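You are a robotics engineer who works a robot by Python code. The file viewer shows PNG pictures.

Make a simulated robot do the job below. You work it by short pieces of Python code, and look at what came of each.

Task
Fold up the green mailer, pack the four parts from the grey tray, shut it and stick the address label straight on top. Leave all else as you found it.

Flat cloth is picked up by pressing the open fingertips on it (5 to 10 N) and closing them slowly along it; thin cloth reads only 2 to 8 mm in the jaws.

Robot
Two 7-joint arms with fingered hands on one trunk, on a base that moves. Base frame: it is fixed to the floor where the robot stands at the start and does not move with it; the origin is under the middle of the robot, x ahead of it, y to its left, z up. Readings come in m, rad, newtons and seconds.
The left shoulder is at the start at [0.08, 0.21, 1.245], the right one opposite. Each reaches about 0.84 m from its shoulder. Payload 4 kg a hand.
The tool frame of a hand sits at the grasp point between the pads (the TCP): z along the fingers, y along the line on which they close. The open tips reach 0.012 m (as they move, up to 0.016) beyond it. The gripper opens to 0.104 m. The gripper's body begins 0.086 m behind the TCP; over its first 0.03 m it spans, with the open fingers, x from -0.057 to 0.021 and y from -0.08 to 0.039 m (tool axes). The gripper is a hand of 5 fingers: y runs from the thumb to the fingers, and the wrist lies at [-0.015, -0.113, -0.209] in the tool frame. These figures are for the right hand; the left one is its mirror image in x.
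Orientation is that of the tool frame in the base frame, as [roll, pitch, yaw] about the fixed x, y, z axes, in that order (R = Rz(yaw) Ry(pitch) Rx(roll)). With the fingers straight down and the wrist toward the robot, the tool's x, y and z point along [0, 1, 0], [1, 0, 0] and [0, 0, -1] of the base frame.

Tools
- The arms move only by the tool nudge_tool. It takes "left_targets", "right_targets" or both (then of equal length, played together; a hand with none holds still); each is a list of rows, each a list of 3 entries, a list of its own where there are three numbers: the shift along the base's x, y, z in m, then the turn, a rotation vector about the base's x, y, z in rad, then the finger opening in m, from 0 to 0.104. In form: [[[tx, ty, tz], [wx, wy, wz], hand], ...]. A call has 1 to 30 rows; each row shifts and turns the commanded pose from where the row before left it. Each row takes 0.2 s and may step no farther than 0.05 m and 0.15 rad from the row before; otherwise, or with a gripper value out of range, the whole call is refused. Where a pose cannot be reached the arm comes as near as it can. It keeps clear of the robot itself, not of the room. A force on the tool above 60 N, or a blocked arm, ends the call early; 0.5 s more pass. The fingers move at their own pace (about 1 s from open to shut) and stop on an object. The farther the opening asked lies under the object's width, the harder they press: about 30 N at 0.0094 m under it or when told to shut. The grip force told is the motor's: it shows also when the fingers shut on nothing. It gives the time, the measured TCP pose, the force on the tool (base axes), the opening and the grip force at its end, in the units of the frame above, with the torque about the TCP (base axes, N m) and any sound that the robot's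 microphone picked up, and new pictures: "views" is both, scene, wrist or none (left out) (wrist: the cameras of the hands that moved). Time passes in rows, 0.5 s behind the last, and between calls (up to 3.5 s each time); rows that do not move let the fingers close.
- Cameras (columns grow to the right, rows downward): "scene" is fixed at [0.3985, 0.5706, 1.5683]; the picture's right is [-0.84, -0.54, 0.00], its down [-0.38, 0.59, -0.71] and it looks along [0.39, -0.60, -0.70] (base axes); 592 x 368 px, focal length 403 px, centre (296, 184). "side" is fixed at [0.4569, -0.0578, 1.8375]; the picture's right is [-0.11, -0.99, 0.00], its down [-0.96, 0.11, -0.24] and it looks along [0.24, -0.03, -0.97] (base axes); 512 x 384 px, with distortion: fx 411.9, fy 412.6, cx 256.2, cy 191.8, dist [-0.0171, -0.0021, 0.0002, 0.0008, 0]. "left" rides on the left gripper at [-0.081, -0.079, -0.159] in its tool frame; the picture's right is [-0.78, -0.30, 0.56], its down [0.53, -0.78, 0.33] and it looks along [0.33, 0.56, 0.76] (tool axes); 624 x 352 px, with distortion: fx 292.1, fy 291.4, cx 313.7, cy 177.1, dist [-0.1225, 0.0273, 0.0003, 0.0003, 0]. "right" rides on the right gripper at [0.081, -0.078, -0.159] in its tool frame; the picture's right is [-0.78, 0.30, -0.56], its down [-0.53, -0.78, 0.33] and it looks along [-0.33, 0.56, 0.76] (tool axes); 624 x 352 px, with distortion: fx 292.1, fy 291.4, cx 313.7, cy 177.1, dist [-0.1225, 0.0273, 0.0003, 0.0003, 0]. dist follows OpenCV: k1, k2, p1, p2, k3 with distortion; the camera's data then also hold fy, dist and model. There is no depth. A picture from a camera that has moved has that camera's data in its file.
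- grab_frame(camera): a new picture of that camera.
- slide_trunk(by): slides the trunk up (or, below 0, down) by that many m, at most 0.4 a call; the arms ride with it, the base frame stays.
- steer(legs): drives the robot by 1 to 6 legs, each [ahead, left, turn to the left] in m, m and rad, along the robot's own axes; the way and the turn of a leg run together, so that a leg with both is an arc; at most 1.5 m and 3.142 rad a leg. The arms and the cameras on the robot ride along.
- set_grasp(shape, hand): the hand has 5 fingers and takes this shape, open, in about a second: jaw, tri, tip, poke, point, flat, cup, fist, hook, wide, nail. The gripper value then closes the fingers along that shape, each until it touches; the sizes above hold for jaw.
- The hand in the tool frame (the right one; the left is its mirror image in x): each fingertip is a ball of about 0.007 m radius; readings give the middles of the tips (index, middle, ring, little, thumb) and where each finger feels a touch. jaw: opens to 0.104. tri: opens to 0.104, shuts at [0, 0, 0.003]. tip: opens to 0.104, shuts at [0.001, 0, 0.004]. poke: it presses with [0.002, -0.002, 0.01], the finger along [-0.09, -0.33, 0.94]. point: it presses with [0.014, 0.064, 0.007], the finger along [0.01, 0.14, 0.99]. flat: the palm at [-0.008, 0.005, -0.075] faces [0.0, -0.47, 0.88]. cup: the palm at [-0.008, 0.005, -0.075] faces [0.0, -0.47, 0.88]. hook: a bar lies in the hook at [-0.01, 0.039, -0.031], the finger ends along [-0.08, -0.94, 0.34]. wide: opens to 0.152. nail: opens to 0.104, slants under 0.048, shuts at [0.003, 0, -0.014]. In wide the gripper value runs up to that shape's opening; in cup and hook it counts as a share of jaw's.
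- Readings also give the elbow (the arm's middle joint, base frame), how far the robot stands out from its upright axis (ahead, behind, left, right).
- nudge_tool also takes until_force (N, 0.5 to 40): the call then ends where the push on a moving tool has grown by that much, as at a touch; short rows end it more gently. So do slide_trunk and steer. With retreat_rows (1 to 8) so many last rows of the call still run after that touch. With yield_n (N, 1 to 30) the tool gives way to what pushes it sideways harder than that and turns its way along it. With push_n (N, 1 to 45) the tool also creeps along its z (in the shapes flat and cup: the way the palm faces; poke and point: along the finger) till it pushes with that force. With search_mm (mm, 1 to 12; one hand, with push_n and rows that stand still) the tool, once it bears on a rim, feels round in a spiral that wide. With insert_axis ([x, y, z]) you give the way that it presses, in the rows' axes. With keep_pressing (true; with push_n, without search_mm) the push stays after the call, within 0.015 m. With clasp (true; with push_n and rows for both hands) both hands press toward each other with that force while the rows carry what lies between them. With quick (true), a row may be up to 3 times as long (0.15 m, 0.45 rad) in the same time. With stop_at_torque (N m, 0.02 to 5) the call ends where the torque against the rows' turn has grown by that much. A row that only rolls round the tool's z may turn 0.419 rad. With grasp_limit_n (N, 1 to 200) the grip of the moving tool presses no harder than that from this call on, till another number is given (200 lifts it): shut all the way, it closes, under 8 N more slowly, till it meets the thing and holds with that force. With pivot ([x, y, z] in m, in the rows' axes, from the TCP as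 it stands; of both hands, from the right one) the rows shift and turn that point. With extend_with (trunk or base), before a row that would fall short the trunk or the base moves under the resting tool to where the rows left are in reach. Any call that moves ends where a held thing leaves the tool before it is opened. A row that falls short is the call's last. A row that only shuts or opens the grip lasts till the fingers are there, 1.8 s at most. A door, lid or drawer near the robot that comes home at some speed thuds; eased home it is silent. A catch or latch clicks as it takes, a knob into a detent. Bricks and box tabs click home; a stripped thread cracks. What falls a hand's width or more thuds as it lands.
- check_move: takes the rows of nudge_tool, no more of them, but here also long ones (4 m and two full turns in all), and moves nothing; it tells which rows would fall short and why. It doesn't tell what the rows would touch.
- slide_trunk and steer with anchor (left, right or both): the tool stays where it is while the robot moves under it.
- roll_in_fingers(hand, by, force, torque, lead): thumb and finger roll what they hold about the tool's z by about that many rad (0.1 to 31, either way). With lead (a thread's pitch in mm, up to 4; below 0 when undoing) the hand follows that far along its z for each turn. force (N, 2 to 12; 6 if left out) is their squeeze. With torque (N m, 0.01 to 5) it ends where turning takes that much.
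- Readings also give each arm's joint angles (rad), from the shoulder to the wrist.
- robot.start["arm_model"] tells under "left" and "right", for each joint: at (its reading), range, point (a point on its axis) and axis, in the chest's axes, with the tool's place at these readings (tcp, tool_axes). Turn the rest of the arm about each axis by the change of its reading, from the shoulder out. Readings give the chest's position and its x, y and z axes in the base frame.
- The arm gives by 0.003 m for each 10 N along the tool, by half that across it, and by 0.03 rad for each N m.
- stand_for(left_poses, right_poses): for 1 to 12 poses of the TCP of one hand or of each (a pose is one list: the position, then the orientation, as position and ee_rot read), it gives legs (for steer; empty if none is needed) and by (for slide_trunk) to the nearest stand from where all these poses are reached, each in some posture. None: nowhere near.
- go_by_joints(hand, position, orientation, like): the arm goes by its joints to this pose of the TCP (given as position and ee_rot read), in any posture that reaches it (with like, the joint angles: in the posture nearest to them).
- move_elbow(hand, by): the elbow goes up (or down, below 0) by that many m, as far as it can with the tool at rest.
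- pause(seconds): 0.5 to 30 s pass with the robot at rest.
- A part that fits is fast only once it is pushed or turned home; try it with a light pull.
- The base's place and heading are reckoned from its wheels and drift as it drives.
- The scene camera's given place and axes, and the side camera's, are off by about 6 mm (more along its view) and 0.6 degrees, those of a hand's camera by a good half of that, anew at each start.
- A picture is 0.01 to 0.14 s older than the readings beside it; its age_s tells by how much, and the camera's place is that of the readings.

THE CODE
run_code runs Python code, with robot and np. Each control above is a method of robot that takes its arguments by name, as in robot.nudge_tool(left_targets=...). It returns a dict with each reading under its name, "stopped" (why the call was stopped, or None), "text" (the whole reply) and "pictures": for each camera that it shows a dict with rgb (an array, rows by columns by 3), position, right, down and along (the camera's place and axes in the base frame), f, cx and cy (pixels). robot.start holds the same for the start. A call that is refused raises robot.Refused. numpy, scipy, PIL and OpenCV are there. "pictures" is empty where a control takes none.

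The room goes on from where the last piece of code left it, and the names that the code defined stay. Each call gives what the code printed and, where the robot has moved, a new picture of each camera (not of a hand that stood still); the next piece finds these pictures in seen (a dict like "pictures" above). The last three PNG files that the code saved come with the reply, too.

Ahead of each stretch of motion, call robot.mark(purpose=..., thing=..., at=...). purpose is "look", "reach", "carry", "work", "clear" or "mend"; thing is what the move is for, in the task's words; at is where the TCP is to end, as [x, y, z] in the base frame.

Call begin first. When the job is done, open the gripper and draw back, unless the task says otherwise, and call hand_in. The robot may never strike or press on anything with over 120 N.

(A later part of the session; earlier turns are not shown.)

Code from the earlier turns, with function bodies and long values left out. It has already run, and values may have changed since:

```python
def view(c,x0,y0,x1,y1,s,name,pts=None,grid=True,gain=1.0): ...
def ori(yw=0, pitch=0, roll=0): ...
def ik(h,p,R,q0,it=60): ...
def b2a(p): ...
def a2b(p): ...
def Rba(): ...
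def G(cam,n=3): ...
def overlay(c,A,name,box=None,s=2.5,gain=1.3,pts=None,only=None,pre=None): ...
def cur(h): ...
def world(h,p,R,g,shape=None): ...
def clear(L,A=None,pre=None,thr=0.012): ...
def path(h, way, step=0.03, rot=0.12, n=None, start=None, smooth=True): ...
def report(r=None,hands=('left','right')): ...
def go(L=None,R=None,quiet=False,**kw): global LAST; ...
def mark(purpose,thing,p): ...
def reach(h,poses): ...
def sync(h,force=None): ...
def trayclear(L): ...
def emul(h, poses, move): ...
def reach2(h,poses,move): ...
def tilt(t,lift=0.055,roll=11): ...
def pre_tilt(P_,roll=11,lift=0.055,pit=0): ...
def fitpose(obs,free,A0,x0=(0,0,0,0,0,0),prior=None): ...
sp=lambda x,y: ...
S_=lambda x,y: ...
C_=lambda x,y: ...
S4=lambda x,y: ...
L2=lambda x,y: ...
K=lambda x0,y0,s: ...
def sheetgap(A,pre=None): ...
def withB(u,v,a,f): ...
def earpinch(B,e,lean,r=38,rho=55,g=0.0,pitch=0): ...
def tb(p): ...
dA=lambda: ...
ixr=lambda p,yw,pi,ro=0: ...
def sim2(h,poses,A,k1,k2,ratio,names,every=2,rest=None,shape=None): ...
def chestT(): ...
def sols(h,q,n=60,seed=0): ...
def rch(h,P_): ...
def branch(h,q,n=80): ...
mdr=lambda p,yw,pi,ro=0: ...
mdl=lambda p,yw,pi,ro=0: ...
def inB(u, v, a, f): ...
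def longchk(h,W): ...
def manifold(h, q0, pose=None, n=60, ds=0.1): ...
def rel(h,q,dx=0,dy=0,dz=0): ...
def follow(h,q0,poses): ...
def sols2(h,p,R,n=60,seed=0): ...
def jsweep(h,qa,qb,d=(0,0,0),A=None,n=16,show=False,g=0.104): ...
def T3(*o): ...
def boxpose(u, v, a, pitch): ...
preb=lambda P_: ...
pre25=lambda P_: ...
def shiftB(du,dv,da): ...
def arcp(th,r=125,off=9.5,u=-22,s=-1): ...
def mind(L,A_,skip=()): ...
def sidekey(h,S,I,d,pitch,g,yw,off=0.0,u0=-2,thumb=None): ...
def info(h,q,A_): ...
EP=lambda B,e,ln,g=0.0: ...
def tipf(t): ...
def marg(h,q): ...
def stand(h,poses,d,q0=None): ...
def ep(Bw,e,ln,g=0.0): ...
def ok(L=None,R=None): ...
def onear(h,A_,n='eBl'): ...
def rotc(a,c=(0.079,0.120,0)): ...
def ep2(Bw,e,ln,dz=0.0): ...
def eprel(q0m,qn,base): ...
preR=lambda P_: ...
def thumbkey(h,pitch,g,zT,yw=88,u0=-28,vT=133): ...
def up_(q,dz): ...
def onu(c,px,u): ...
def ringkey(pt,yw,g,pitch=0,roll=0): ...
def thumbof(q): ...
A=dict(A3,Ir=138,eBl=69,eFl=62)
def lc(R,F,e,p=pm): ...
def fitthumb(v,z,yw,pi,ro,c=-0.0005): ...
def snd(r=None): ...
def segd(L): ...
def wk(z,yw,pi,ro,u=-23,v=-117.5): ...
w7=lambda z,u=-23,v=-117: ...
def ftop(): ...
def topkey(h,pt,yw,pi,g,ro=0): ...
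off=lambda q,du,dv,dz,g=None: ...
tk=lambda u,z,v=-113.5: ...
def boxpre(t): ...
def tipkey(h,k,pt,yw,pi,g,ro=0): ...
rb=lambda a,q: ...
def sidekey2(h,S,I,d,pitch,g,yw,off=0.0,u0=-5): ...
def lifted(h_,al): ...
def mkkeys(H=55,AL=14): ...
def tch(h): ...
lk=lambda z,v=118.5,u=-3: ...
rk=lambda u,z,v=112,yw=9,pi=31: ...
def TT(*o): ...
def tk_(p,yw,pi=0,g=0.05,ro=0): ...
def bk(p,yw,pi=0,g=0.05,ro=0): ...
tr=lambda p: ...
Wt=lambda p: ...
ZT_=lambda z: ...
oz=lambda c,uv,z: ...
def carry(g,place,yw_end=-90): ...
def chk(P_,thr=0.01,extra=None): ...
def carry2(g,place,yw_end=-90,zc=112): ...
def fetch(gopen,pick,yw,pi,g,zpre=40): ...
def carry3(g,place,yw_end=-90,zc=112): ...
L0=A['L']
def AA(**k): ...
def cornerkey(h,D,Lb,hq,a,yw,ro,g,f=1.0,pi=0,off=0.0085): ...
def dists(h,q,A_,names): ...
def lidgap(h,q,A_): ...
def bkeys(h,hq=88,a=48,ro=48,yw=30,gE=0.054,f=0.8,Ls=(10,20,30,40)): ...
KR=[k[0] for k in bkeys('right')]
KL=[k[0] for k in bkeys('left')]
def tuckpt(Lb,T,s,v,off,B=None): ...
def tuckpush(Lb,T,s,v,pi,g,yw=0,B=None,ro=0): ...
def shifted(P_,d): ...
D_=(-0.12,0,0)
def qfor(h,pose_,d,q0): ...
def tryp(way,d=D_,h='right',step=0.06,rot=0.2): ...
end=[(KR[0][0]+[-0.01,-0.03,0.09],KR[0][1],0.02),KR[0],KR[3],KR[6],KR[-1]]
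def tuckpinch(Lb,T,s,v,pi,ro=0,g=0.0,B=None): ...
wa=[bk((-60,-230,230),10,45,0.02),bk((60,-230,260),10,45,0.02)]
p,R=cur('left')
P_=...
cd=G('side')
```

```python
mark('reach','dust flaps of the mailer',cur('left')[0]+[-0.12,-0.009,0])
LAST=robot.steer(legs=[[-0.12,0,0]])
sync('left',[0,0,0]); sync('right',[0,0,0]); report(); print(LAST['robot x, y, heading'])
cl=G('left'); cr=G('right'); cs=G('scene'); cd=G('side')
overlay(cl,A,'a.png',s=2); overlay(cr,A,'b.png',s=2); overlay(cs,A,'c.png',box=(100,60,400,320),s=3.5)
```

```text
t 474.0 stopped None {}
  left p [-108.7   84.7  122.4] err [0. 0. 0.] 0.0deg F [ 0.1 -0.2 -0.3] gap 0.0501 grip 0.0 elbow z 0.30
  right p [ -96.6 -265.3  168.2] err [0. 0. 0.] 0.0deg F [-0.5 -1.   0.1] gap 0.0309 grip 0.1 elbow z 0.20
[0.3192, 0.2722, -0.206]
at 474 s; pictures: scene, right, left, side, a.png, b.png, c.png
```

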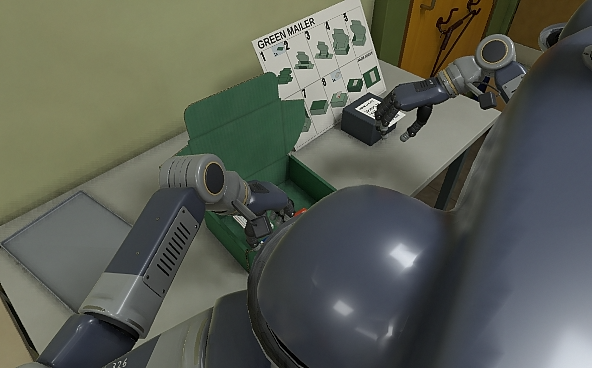

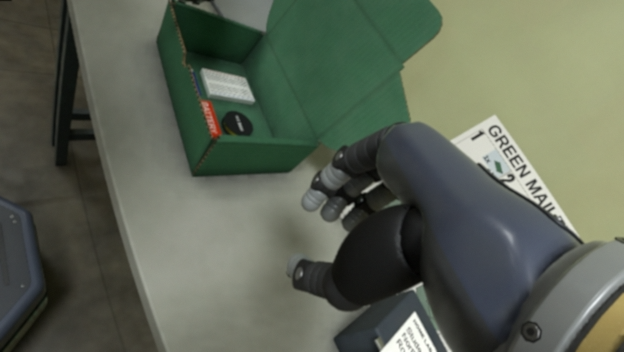

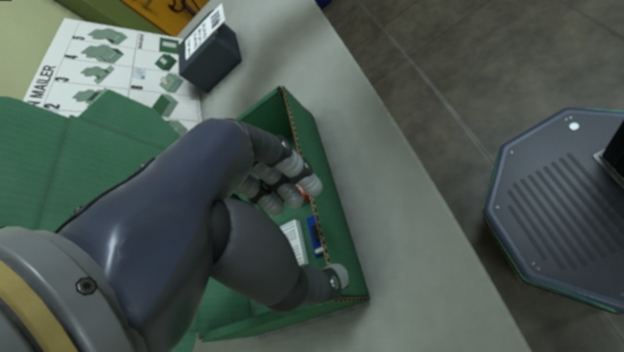

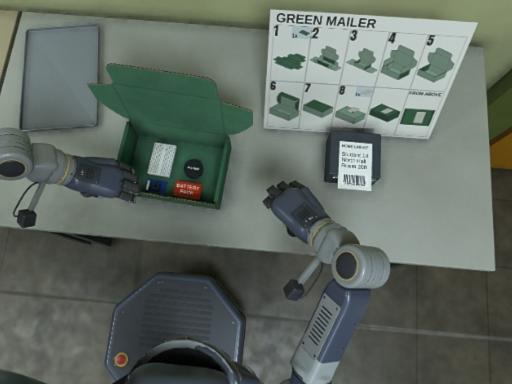

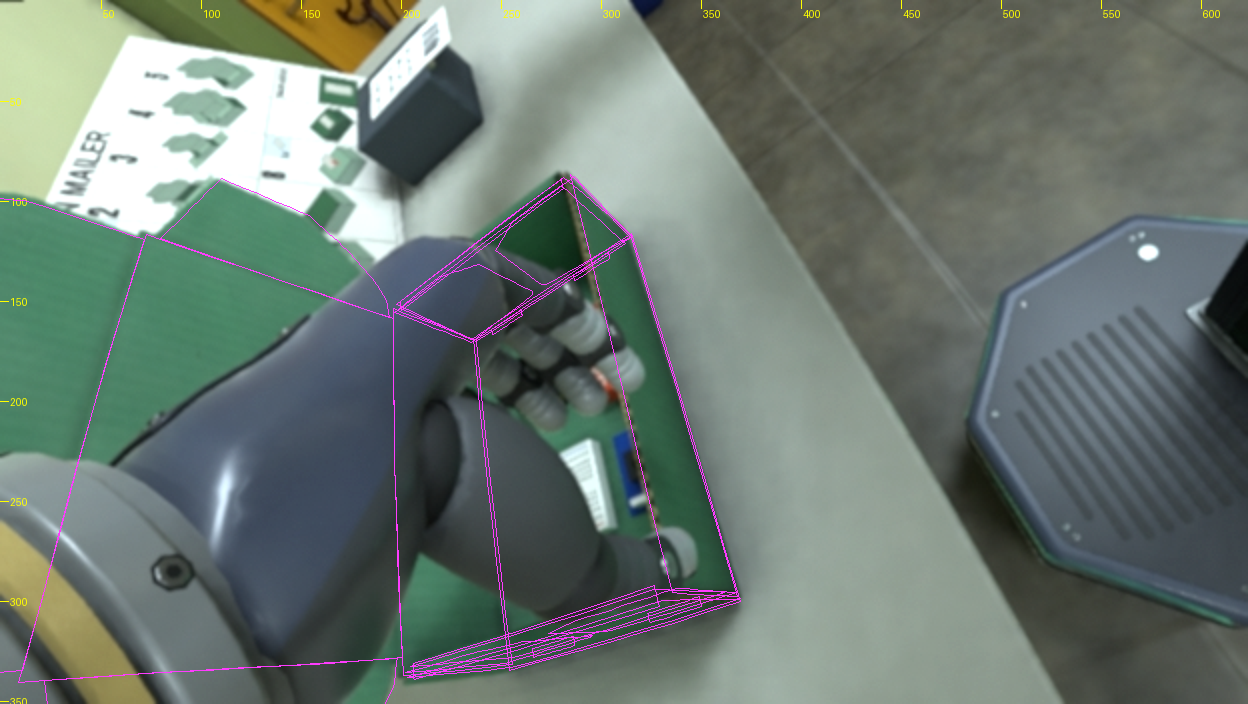

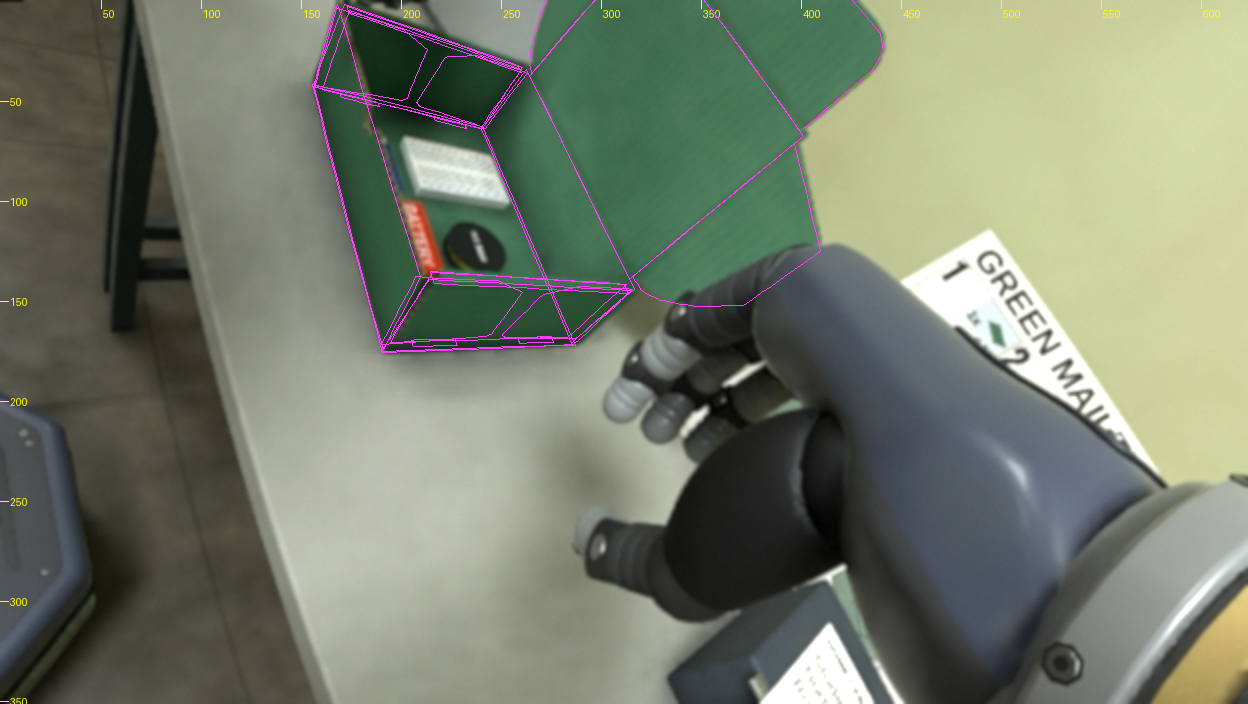

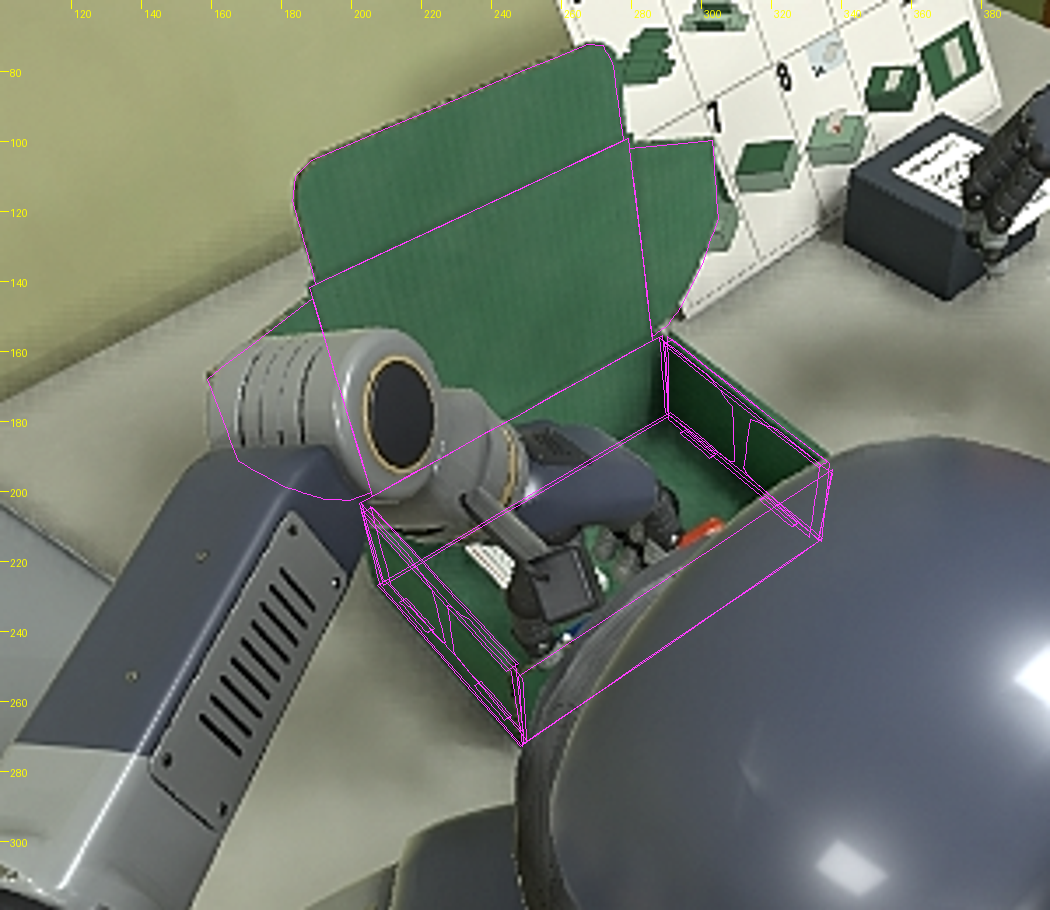

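```python
def fkey(h,D,Lb=None,hq=88,f=0.8,dg=0.0,da=0):
    Lb=L0 if Lb is None else Lb
    xs=[-15,0,20,40,60,80,100]; I=lambda ys:float(np.interp(D,xs,ys))
    return cornerkey(h,D,Lb,hq,I([53,53,53,52,50,49,48])+da,I([33,33,33,32,31,30,30]),I([36,36,38,42,46,48,48]),I([.016,.016,.022,.032,.046,.053,.056])+dg,f)
def chk2(h,P_,A_=None,thr=0.02):
    for q in P_:
        c=clear(world(h,*q),A_ or A,thr=thr); c={k:v for k,v in c.items() if k not in('base',) and not k.startswith('e')}
        print('  ',np.round(q[0]*1000),round(q[2],3),c)
    print(h,len(P_),reach(h,P_))
sR=fkey('right',-9); sL=fkey('left',-14)
wR=[bk((-55,-245,215),12,42,0.025),bk((45,-228,245),14,36,0.02,10),(sR[0]+[-0.008,-0.030,0.062],sR[1],sR[2]),(sR[0]+[0,-0.006,0.02],sR[1],sR[2]),sR]
wL=[bk((-60,160,175),-68,0,0.035,-10),bk((35,215,228),-45,0,0.02,-28),(sL[0]+[-0.004,0.032,0.062],sL[1],sL[2]),(sL[0]+[0,0.006,0.02],sL[1],sL[2]),sL]
PR=path('right',wR,step=0.036,rot=0.12); PL=path('left',wL,step=0.036,rot=0.12,n=len(PR))
chk2('right',PR); chk2('left',PL)
for D in (0,20,40,60,80,100):
    q=fkey('right',D); print(D,clear(world('right',*q),AA(D=D),thr=0.03),'%.0f'%(1000*lidgap('right',q,AA(D=D))))
```

```text
[ -91. -262.  175.] 0.029 {}
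   [ -85. -260.  181.] 0.029 {}
   [ -79. -257.  188.] 0.028 {}
   [ -73. -254.  195.] 0.027 {}
   [ -67. -251.  201.] 0.026 {}
   [ -61. -248.  208.] 0.026 {}
   [ -49. -245.  215.] 0.025 {}
   [ -24. -240.  224.] 0.023 {}
   [   8. -234.  234.] 0.022 {}
   [  35. -229.  241.] 0.02 {}
   [  52. -223.  242.] 0.02 {}
   [  62. -218.  240.] 0.019 {}
   [  72. -212.  237.] 0.019 {}
   [  81. -207.  234.] 0.018 {}
   [  91. -201.  231.] 0.018 {}
   [ 100. -196.  228.] 0.017 {}
   [ 110. -190.  225.] 0.016 {}
   [ 118. -181.  215.] 0.016 {'Dr': 'thumb 11'}
   [ 124. -168.  192.] 0.016 {'Dr': 'thumb 0'}
   [ 127. -155.  161.] 0.016 {'Dr': 'thumb 2'}
right 20 ['every row is in reach']
   [-99. 100. 133.] 0.047 {}
   [-89. 115. 144.] 0.044 {}
   [-79. 131. 155.] 0.041 {}
   [-69. 146. 165.] 0.038 {}
   [-58. 159. 175.] 0.035 {}
   [-46. 168. 183.] 0.033 {}
   [-32. 176. 190.] 0.031 {}
   [-19. 184. 198.] 0.029 {}
   [ -6. 191. 205.] 0.026 {}
   [  7. 199. 213.] 0.024 {}
   [ 20. 207. 220.] 0.022 {}
   [ 35. 211. 225.] 0.02 {}
   [ 53. 209. 227.] 0.019 {}
   [ 73. 202. 226.] 0.018 {}
   [ 93. 196. 224.] 0.017 {'Dl': 'middle 17'}
   [112. 189. 222.] 0.017 {}
   [125. 181. 214.] 0.016 {'Dl': 'thumb 10'}
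   [129. 170. 199.] 0.016 {'Dl': 'thumb 1'}
   [131. 160. 180.] 0.016 {'Dl': 'thumb 1'}
   [131. 153. 160.] 0.016 {'Dl': 'thumb 1'}
left 20 ['every row is in reach']
0 {'sheet': 'little 29', 'Dr': 'thumb -3'} 50
20 {'L': 'index 28', 'Dr': 'thumb 1'} 50
40 {'L': 'index 13', 'Dr': 'thumb 2'} 50
60 {'L': 'index 5', 'Dr': 'thumb 2'} 2
80 {'L': 'index 4', 'T': 'index 26', 'Dr': 'thumb 3'} 1
100 {'L': 'index 4', 'T': 'index 18', 'Dr': 'thumb 3'} 1
at 474 s; pictures: scene, side
```

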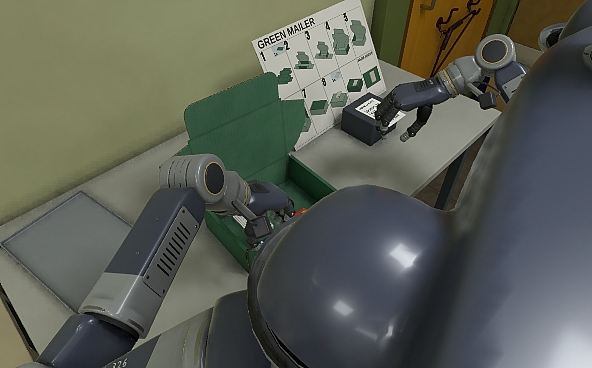

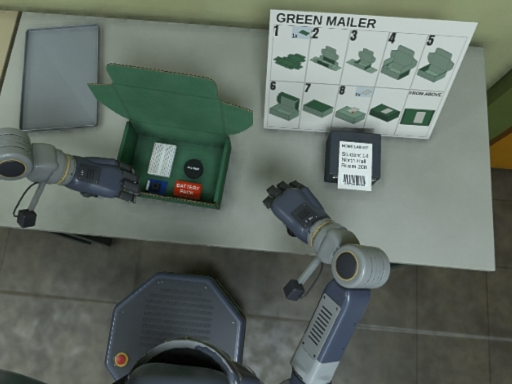

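```python
wR=[bk((-55,-245,215),12,42,0.025),bk((45,-228,245),14,36,0.02,10),(sR[0]+[0.003,-0.030,0.062],sR[1],sR[2])]
wL=[bk((-60,160,175),-68,0,0.035,-10),bk((35,218,232),-45,0,0.02,-28),(sL[0]+[0.005,0.032,0.062],sL[1],sL[2])]
PR=path('right',wR,step=0.036,rot=0.12); PL=path('left',wL,step=0.036,rot=0.12,n=len(PR))
for h,P_ in(('left',PL),('right',PR)):
    for q in P_:
        c=clear(world(h,*q),A,thr=0.014)
        if c: print(h,np.round(q[0]*1000),c)
ok(PL,PR)
mark('reach','dust flaps of the mailer',sR[0])
go(PL,PR,grasp_limit_n=7)
for h in('left','right'): print(np.round(LAST[h+'_joint angles'],2))
cl=G('left'); cr=G('right'); cs=G('scene'); cd=G('side')
overlay(cl,A,'a.png',s=1.6); overlay(cr,A,'b.png',s=1.6); overlay(cd,A,'c.png',box=(20,20,360,240),s=3)
```

```text
t 478.2 stopped None {}
  left p [135.2 186.7 223.7] err [-0.9  1.8  1.2] 0.5deg F [ 0.7 -0.2  0.4] gap 0.0168 grip 0.2 elbow z 0.35
  right p [ 130.7 -184.2  221.8] err [ 0.9  0.4 -1.2] 0.2deg F [ 0.3 -1.  -0.1] gap 0.0163 grip 0.0 elbow z 0.28
[ 0.5   1.32 -1.18  0.74  1.92 -1.3  -0.35]
[ 0.17  1.09  0.61  0.9   0.37 -1.93 -0.63]
at 478 s; pictures: scene, right, left, side, a.png, b.png, c.png
```

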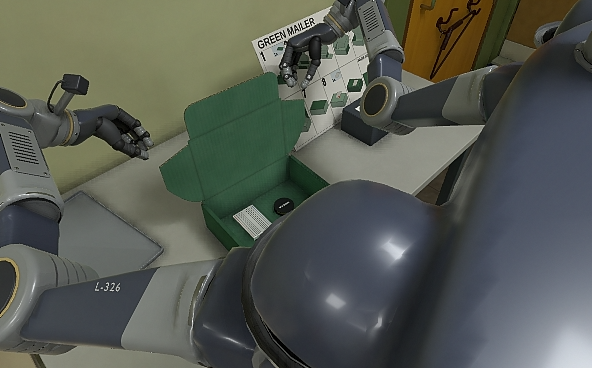

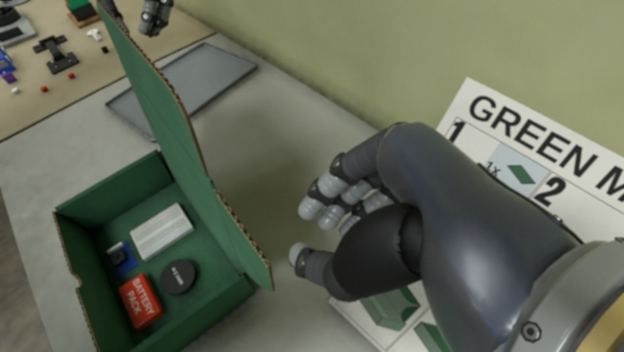

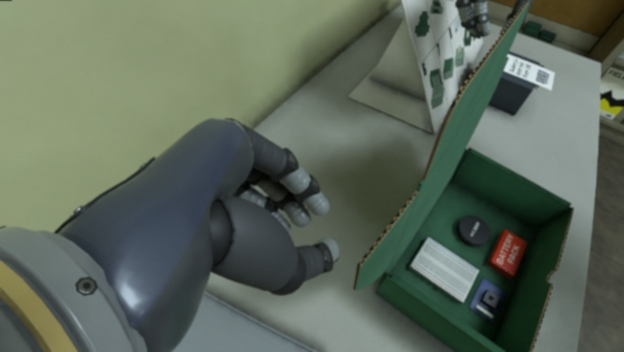

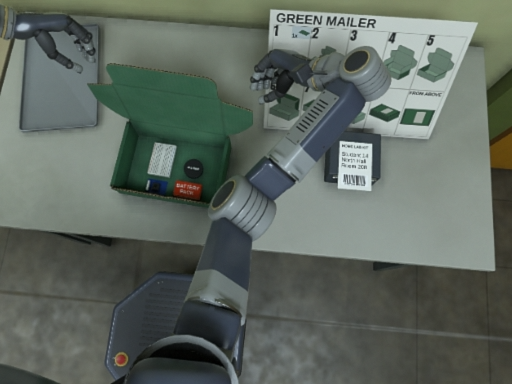

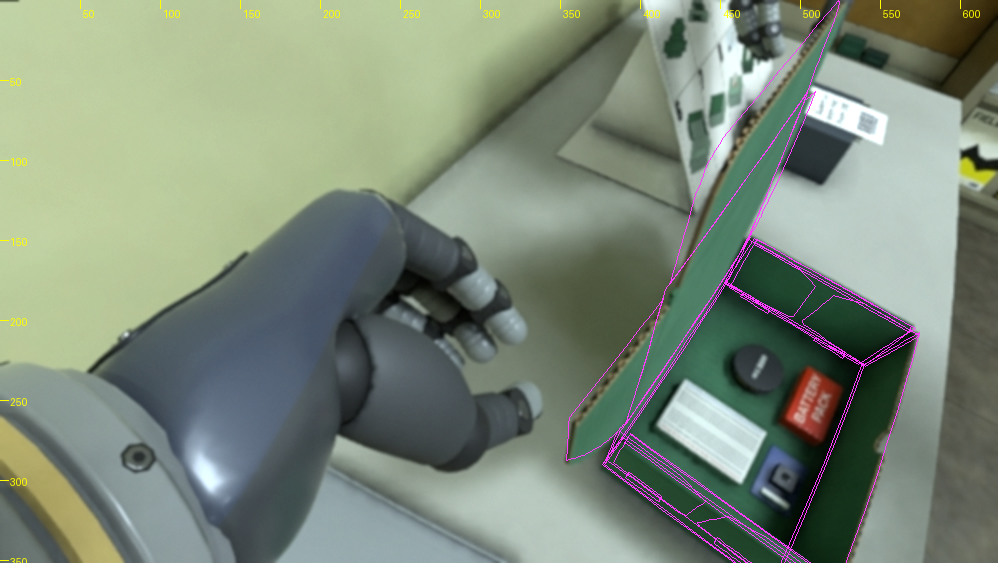

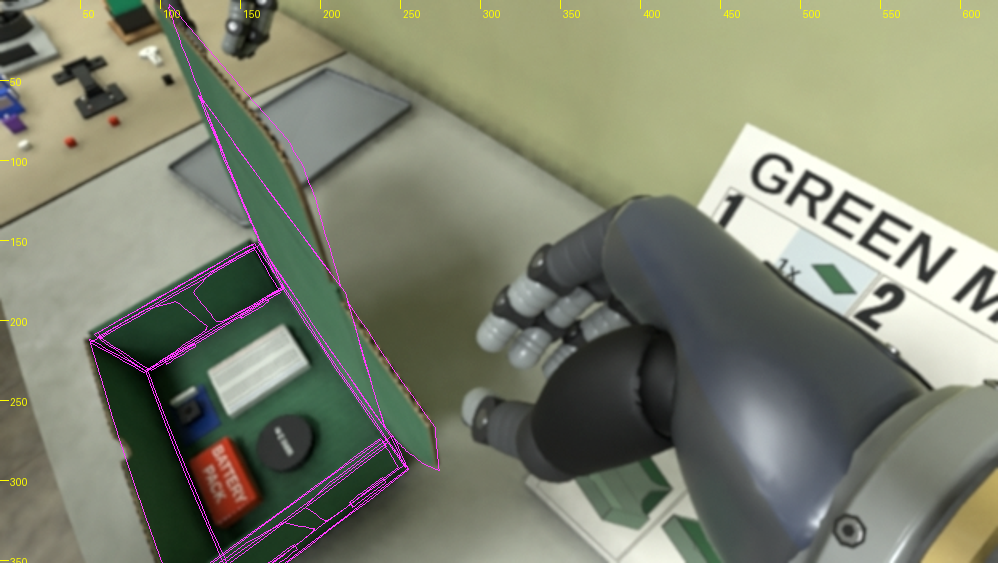

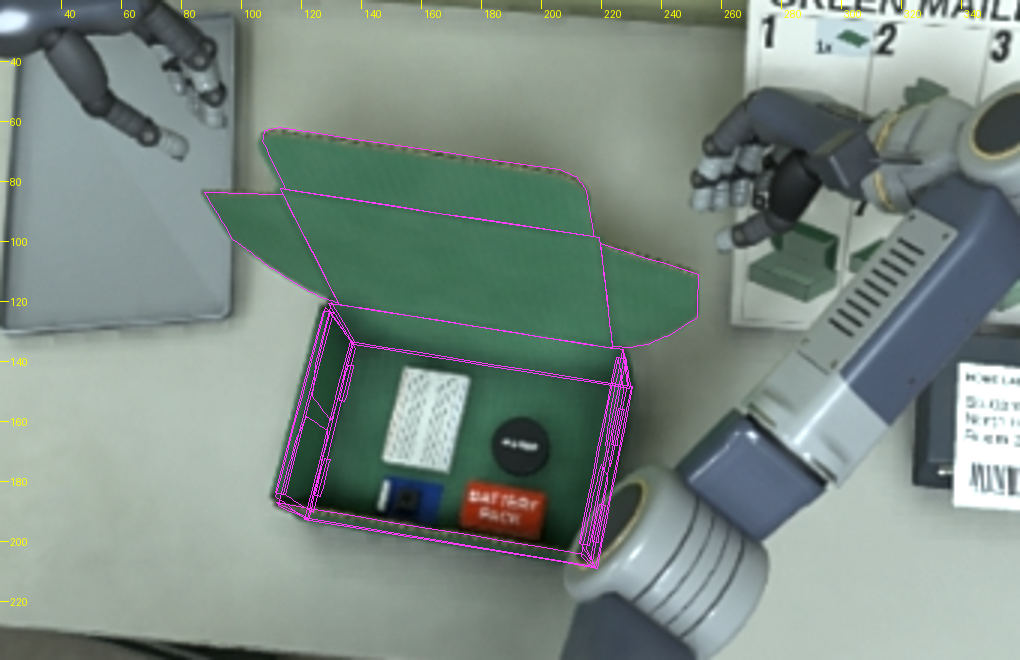

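```python
qR=np.array(LAST['right_joint angles']); c,Rc_=chestT()
M=manifold('right',qR,n=60,ds=0.15)
for q,e in M[::2]: print(np.round(q,2),np.round(a2b(c+Rc_@e)*1000))
print(np.round(a2b(np.array(LAST['right_elbow']))*1000))
def follow2(h,poses,q):
    c,Rc_=chestT(); out=[]
    for P_ in poses:
        q,e,pts=ik(h,Rc_.T@(b2a(P_[0])-c),Rc_.T@Rba()@P_[1],q,150); print('   ',np.round(q,2),round(e,4),'elbow',np.round(a2b(c+Rc_@pts[3])*1000))
    return q
KK=[sR]+[fkey('right',D) for D in(20,60,100)]+[fkey('right',100,Lb) for Lb in(20,40)]
follow2('right',KK,qR); print(reach('right',path('right',KK,step=0.03)))
```

```text
[ 0.83  1.64 -1.97  0.9   2.8  -1.08 -0.64] [-179. -403.  467.]
[ 0.86  1.56 -1.8   0.9   2.59 -1.12 -0.55] [-185. -409.  440.]
[ 0.87  1.48 -1.62  0.9   2.38 -1.17 -0.48] [-189. -411.  412.]
[ 0.87  1.39 -1.44  0.9   2.18 -1.24 -0.42] [-191. -408.  382.]
[ 0.85  1.31 -1.25  0.9   1.98 -1.31 -0.37] [-191. -398.  354.]
[ 0.81  1.23 -1.06  0.89  1.79 -1.4  -0.35] [-188. -384.  328.]
[ 0.76  1.15 -0.86  0.89  1.61 -1.48 -0.34] [-184. -365.  305.]
[ 0.69  1.1  -0.65  0.89  1.43 -1.57 -0.34] [-178. -343.  287.]
[ 0.61  1.05 -0.44  0.89  1.26 -1.65 -0.36] [-171. -319.  274.]
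[ 0.52  1.03 -0.22  0.89  1.09 -1.72 -0.39] [-163. -293.  267.]
[ 0.43  1.02 -0.01  0.89  0.91 -1.79 -0.43] [-154. -268.  264.]
[ 0.34  1.02  0.2   0.89  0.74 -1.85 -0.49] [-145. -243.  266.]
[ 0.25  1.05  0.41  0.89  0.55 -1.89 -0.55] [-136. -219.  273.]
[ 0.17  1.09  0.61  0.9   0.37 -1.93 -0.63] [-126. -197.  284.]
[ 0.1   1.14  0.8   0.9   0.17 -1.95 -0.71] [-117. -177.  300.]
[ 0.05  1.2   0.99  0.9  -0.03 -1.96 -0.79] [-109. -160.  319.]
[ 0.01  1.27  1.17  0.9  -0.23 -1.95 -0.88] [-102. -146.  343.]
[-0.02  1.35  1.36  0.9  -0.43 -1.92 -0.97] [ -95. -137.  369.]
[-0.03  1.44  1.54  0.9  -0.64 -1.87 -1.04] [ -91. -133.  398.]
[-0.02  1.52  1.72  0.9  -0.84 -1.82 -1.11] [ -88. -134.  428.]
[-0.    1.61  1.91  0.9  -1.04 -1.74 -1.17] [ -87. -142.  457.]
[ 0.04  1.69  2.1   0.9  -1.23 -1.66 -1.2 ] [ -88. -155.  485.]
[ 0.09  1.77  2.29  0.9  -1.42 -1.57 -1.23] [ -92. -173.  510.]
[ 0.15  1.83  2.49  0.9  -1.6  -1.49 -1.23] [ -98. -194.  530.]
[-131. -196.  285.]
    [ 0.11  0.97  0.62  0.9   0.38 -1.81 -0.67] 0.0001 elbow [-146. -179.  254.]
    [ 0.08  0.91  0.65  1.01  0.41 -1.89 -0.65] 0.0 elbow [-157. -174.  242.]
    [ 0.02  0.85  0.73  1.07  0.47 -1.93 -0.54] 0.0 elbow [-169. -158.  230.]
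    [-0.08  0.81  0.76  1.15  0.5  -1.9  -0.47] 0.0 elbow [-181. -138.  221.]
    [-0.21  0.58  0.87  1.45  0.72 -1.83 -0.68] 0.0 elbow [-242. -126.  180.]
    [-0.35  0.36  0.98  1.58  0.97 -1.68 -0.93] 0.0 elbow [-305. -130.  154.]
['every row is in reach']
at 478 s; pictures: scene, side
```

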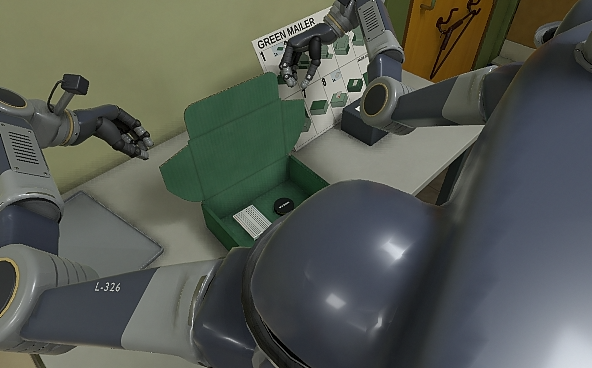

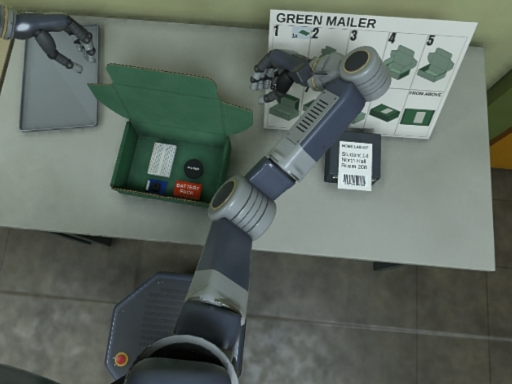

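```python
sync('left',[0,0,0]); sync('right',[0,0,0])
def seq(h,s_):
    return path(h,[(s_[0]+[0.006,0.006*(1 if h=='left' else -1),0.022],s_[1],s_[2]),(s_[0]+[0.002,0,0.002],s_[1],s_[2])],n=3)+[fkey(h,D) for D in(2,14,26,38,48)]
PL=seq('left',sL); PR=seq('right',sR); ok(PL,PR)
mark('work','dust flaps of the mailer',PR[-1][0])
PL+=[PL[-1]]*2; PR+=[PR[-1]]*2
go(PL,PR)
print(tch('left'),tch('right'))
cl=G('left'); cr=G('right'); cs=G('scene'); cd=G('side')
A_=AA(D=48); overlay(cl,A_,'a.png',s=1.6); overlay(cr,A_,'b.png',s=1.6); overlay(cd,A_,'c.png',box=(60,40,300,230),s=4)
```

```text
t 481.0 stopped None {'left_mean force': [0.21, 0.18, 0.25], 'right_mean force': [0.45, -0.05, -0.27], 'right_touch': [None, None, None, None, [0.0025, -0.0348, 0.0045]]}
  left p [ 88.1 138.8 166.1] err [ 0.8 -1.2 -0.6] 0.4deg F [-0.4  0.1 -0.9] gap 0.0381 grip 0.0 elbow z 0.30
  right p [  87.5 -138.9  167.7] err [0.2 1.1 1. ] 0.1deg F [ 0.6 -0.8 -0.2] gap 0.0377 grip 0.2 elbow z 0.23
[] [None, None, None, None, array([  55.3, -153. ,  166.2])]
at 481 s; pictures: scene, right, left, side, a.png, b.png, c.png
```

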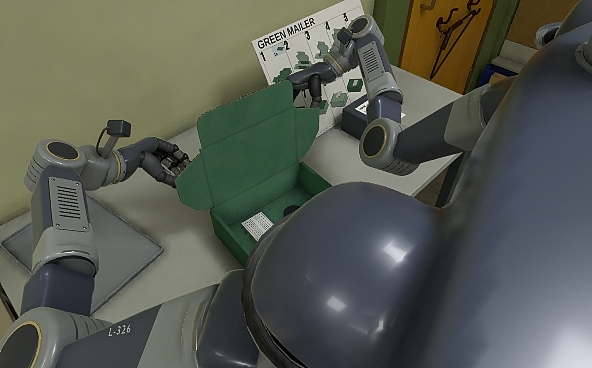

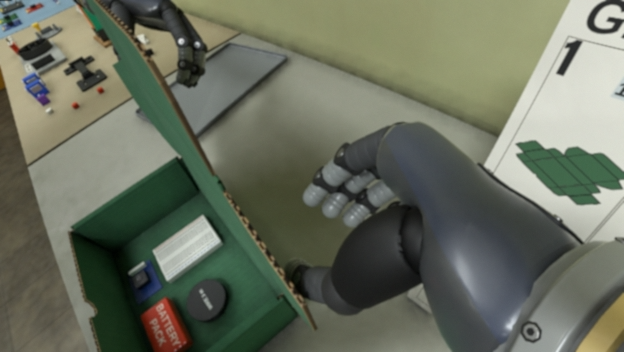

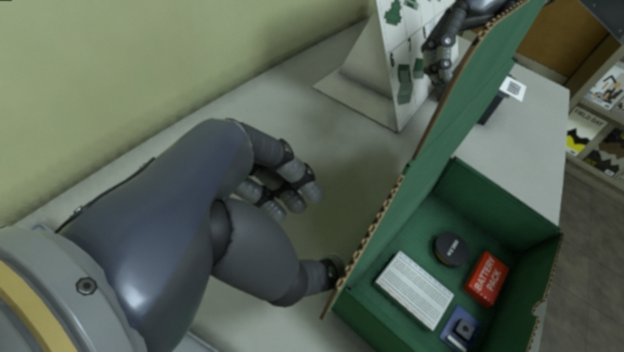

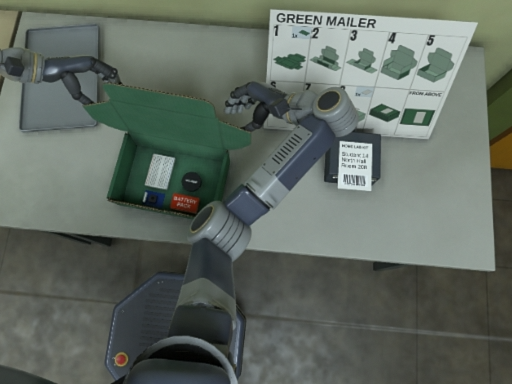

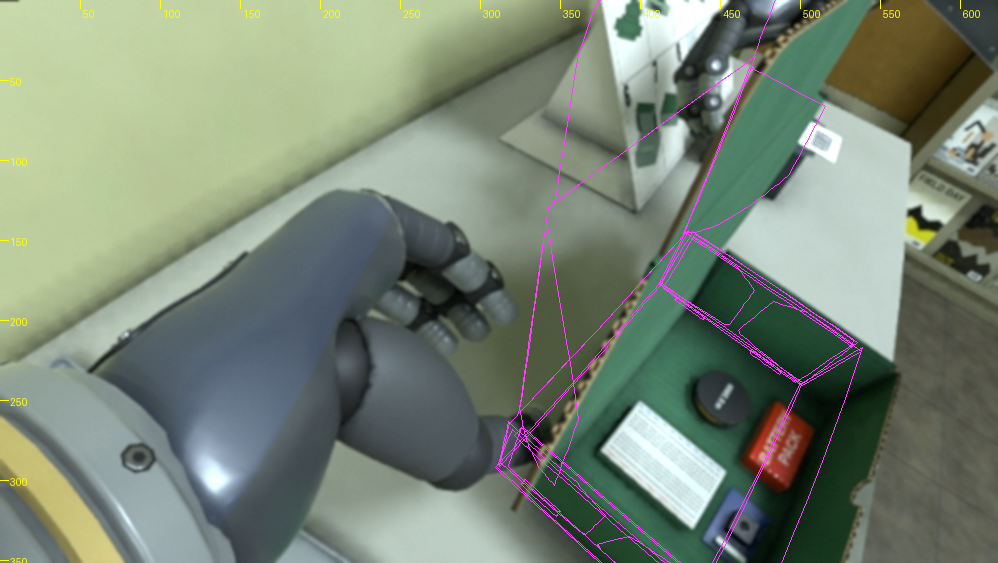

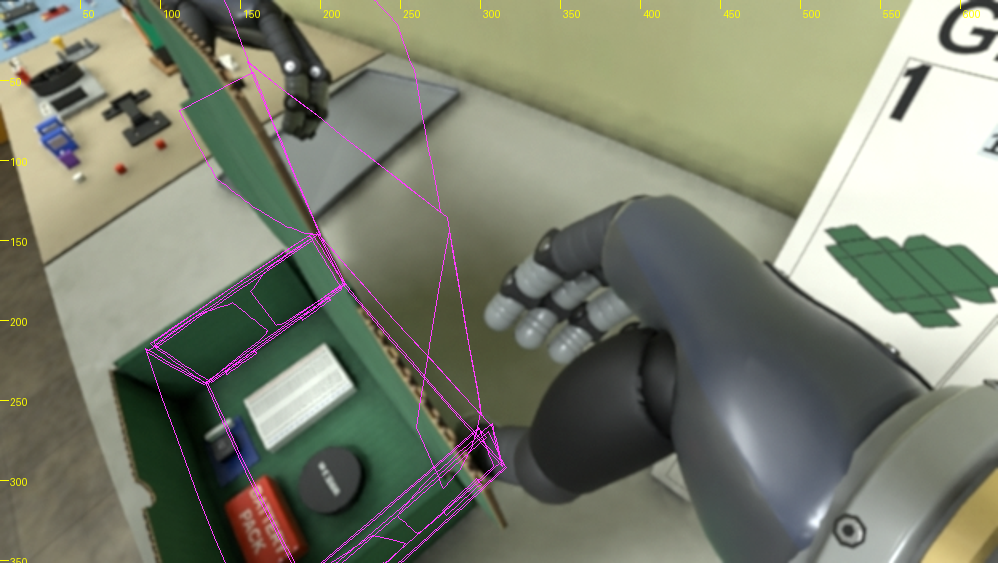

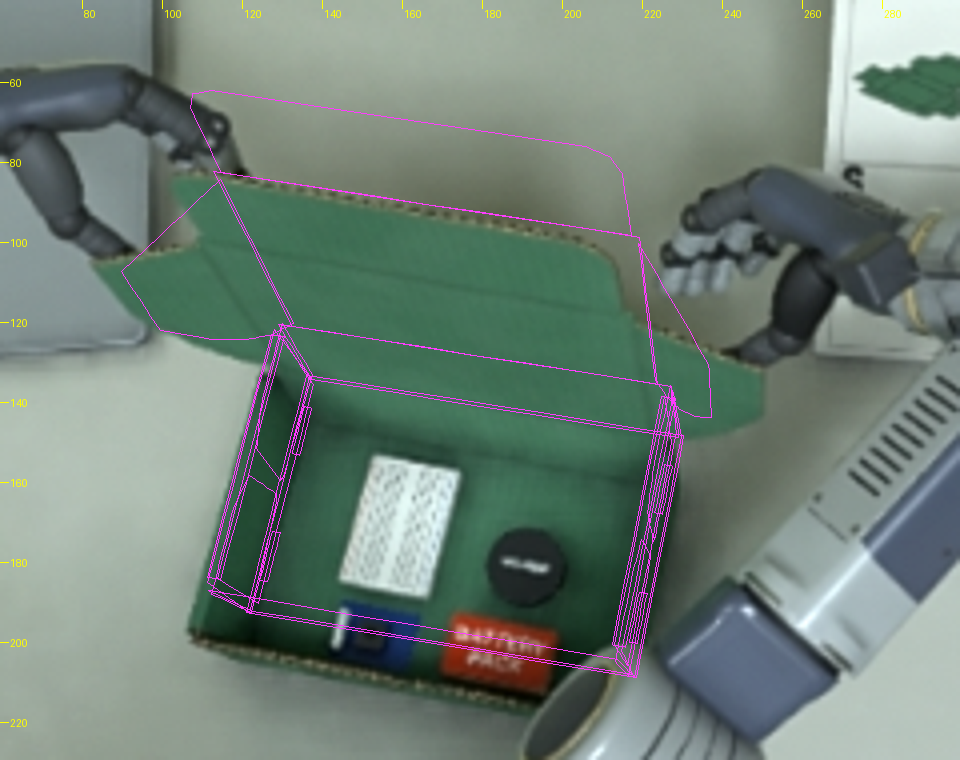

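```python
view(cl,280,0,624,352,3,'a.png',gain=1.3); view(cr,40,0,384,352,3,'b.png',gain=1.3); view(cs,160,70,350,290,5,'c.png',gain=1.3)
```

```text
at 481 s; pictures: a.png, b.png, c.png
```

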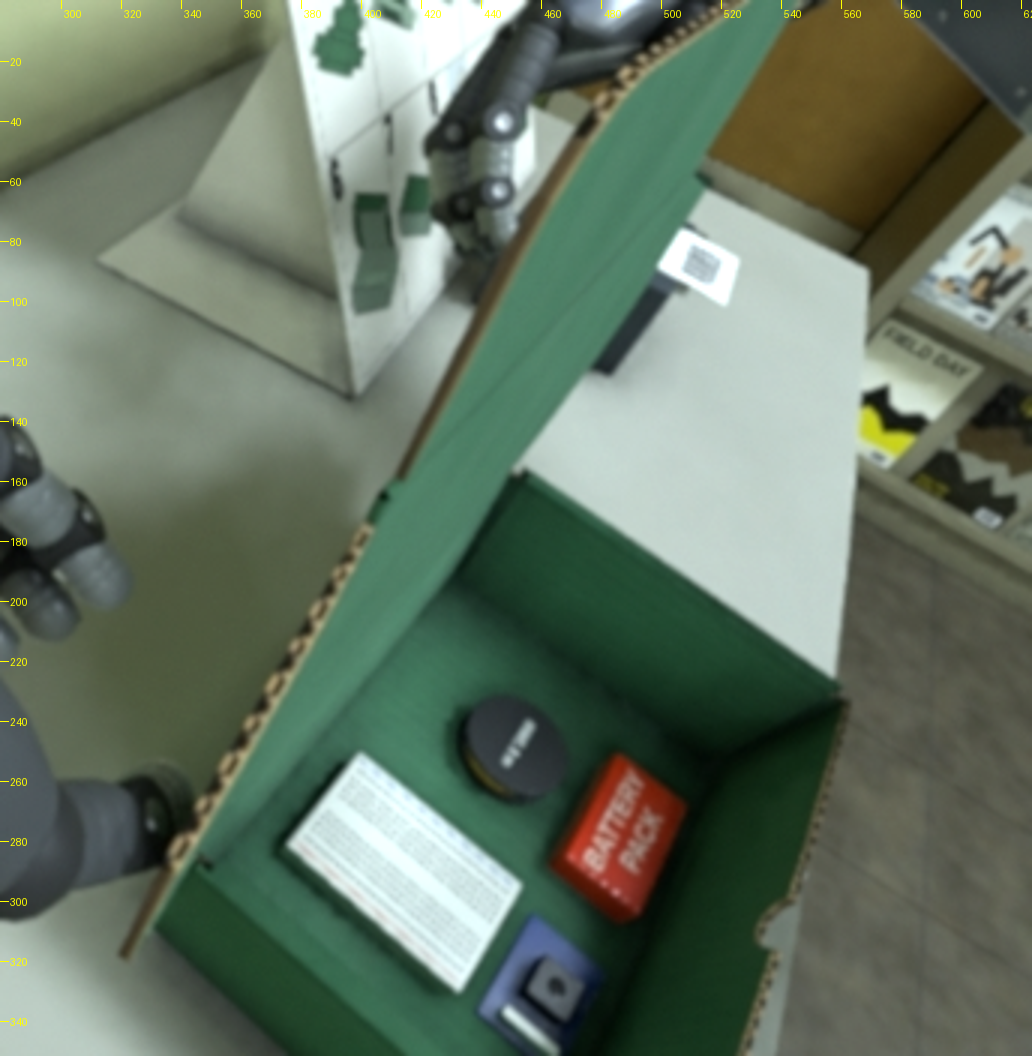

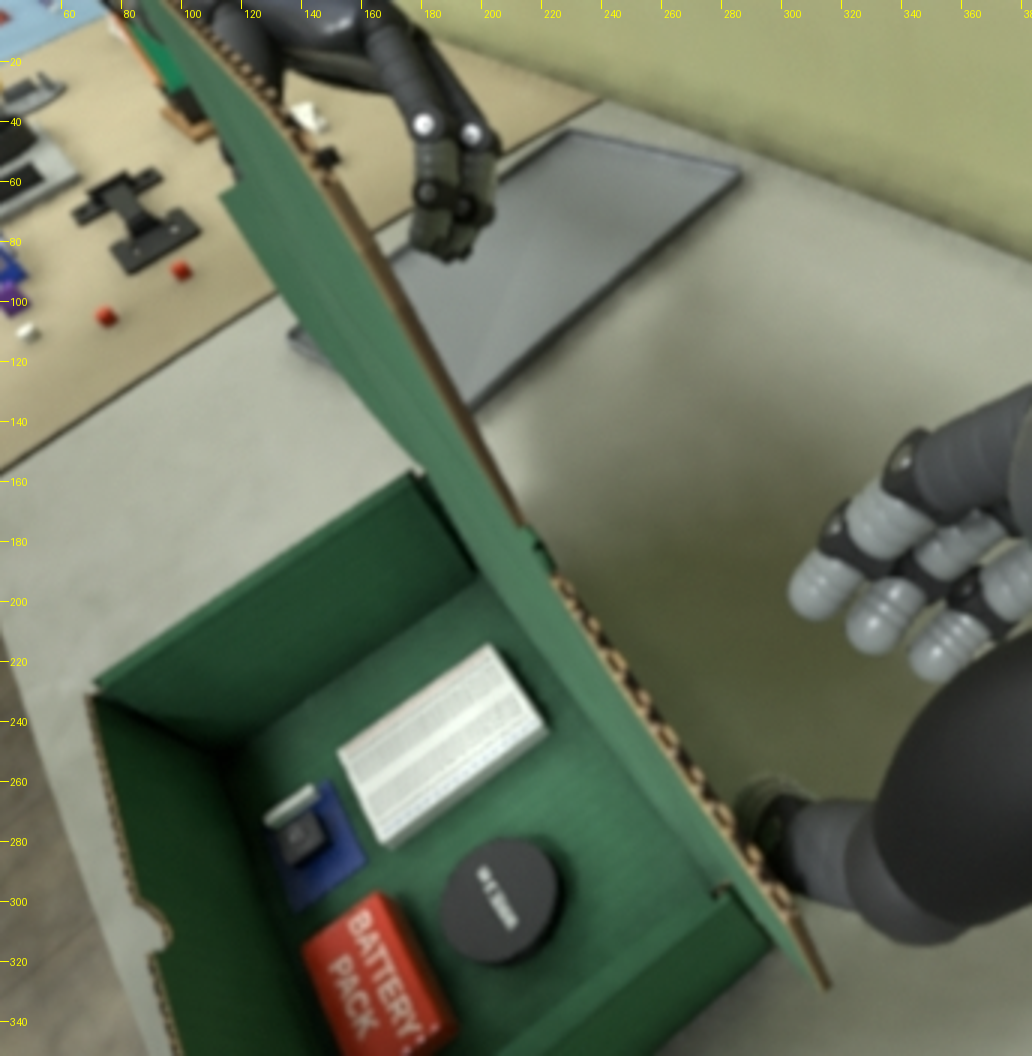

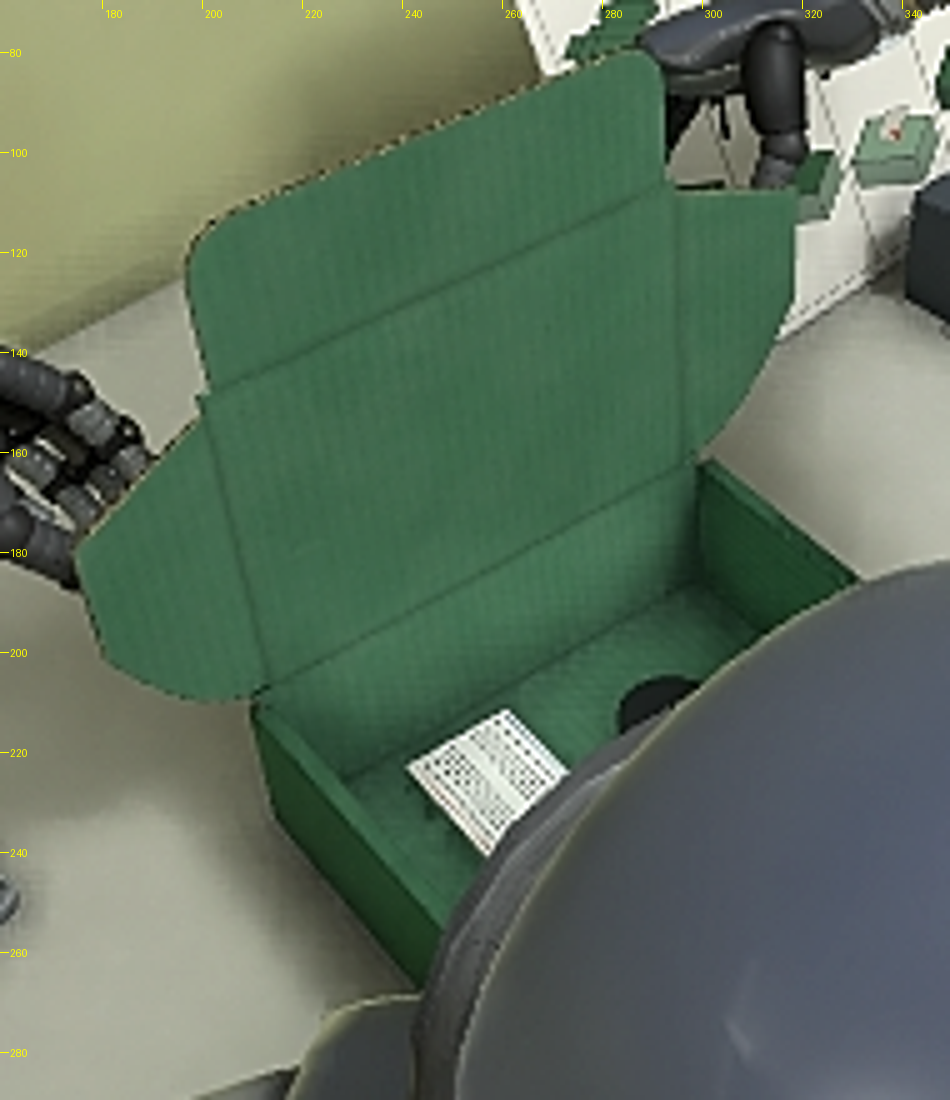

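```python
kl=K(280,0,3); kr=K(40,0,3); ks=K(160,70,5)
obs=[(cl,'Dl',(220,178),kl(124,956)),(cl,'Dl',(279,178),kl(173,862)),(cl,'L',(308,111),kl(385,484)),(cl,'F',(-154,-120),kl(846,699)),(cl,'base',(-77,-114),kl(716,752)),(cl,'base',(77,-114),kl(458,578)),(cl,'Dr',(279,-178),kl(699,174)),
     (cr,'Dr',(220,-178),kr(828,988)),(cr,'Dr',(279,-178),kr(783,906)),(cr,'L',(308,-111),kr(533,530)),(cr,'F',(-154,120),kr(90,696)),(cr,'base',(-77,114),kr(228,755)),(cr,'base',(77,114),kr(475,573)),(cr,'Dl',(279,178),kr(219,197)),
     (cs,'Dl',(279,178),ks(75,551)),(cs,'Dl',(220,178),ks(102,657)),(cs,'L',(308,111),ks(198,396)),(cs,'L',(308,-111),ks(673,182)),(cs,'Dr',(279,-178),ks(793,191)),(cs,'Dr',(220,-178),ks(792,302)),(cs,'L',(154,-111),ks(692,457)),(cs,'L',(154,111),ks(270,686)),(cs,'T',(372,101),ks(200,228)),(cs,'T',(372,-101),ks(652,58))]
A1,pre,x=fitpose(obs,['B','L','Dl','Dr','F','T'],A,x0=(-30,0,0,0,0,0),prior=(30,30,1,0.3,0.3,10))
overlay(cl,A1,'a.png',box=(280,0,624,352),s=2.5,pre=pre); overlay(cr,A1,'b.png',box=(40,0,384,352),s=2.5,pre=pre); overlay(cd,A1,'c.png',box=(60,40,300,230),s=4,pre=pre)
```

```text
pose [-29.7  -2.6   2.6   0.1  -0.5  -0.9] {'B': np.float64(85.2), 'L': np.float64(1.8), 'Dl': np.float64(10.3), 'Dr': np.float64(2.6), 'F': np.float64(85.0), 'T': np.float64(3.6)} rms 1.58
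at 481 s; pictures: a.png, b.png, c.png
```

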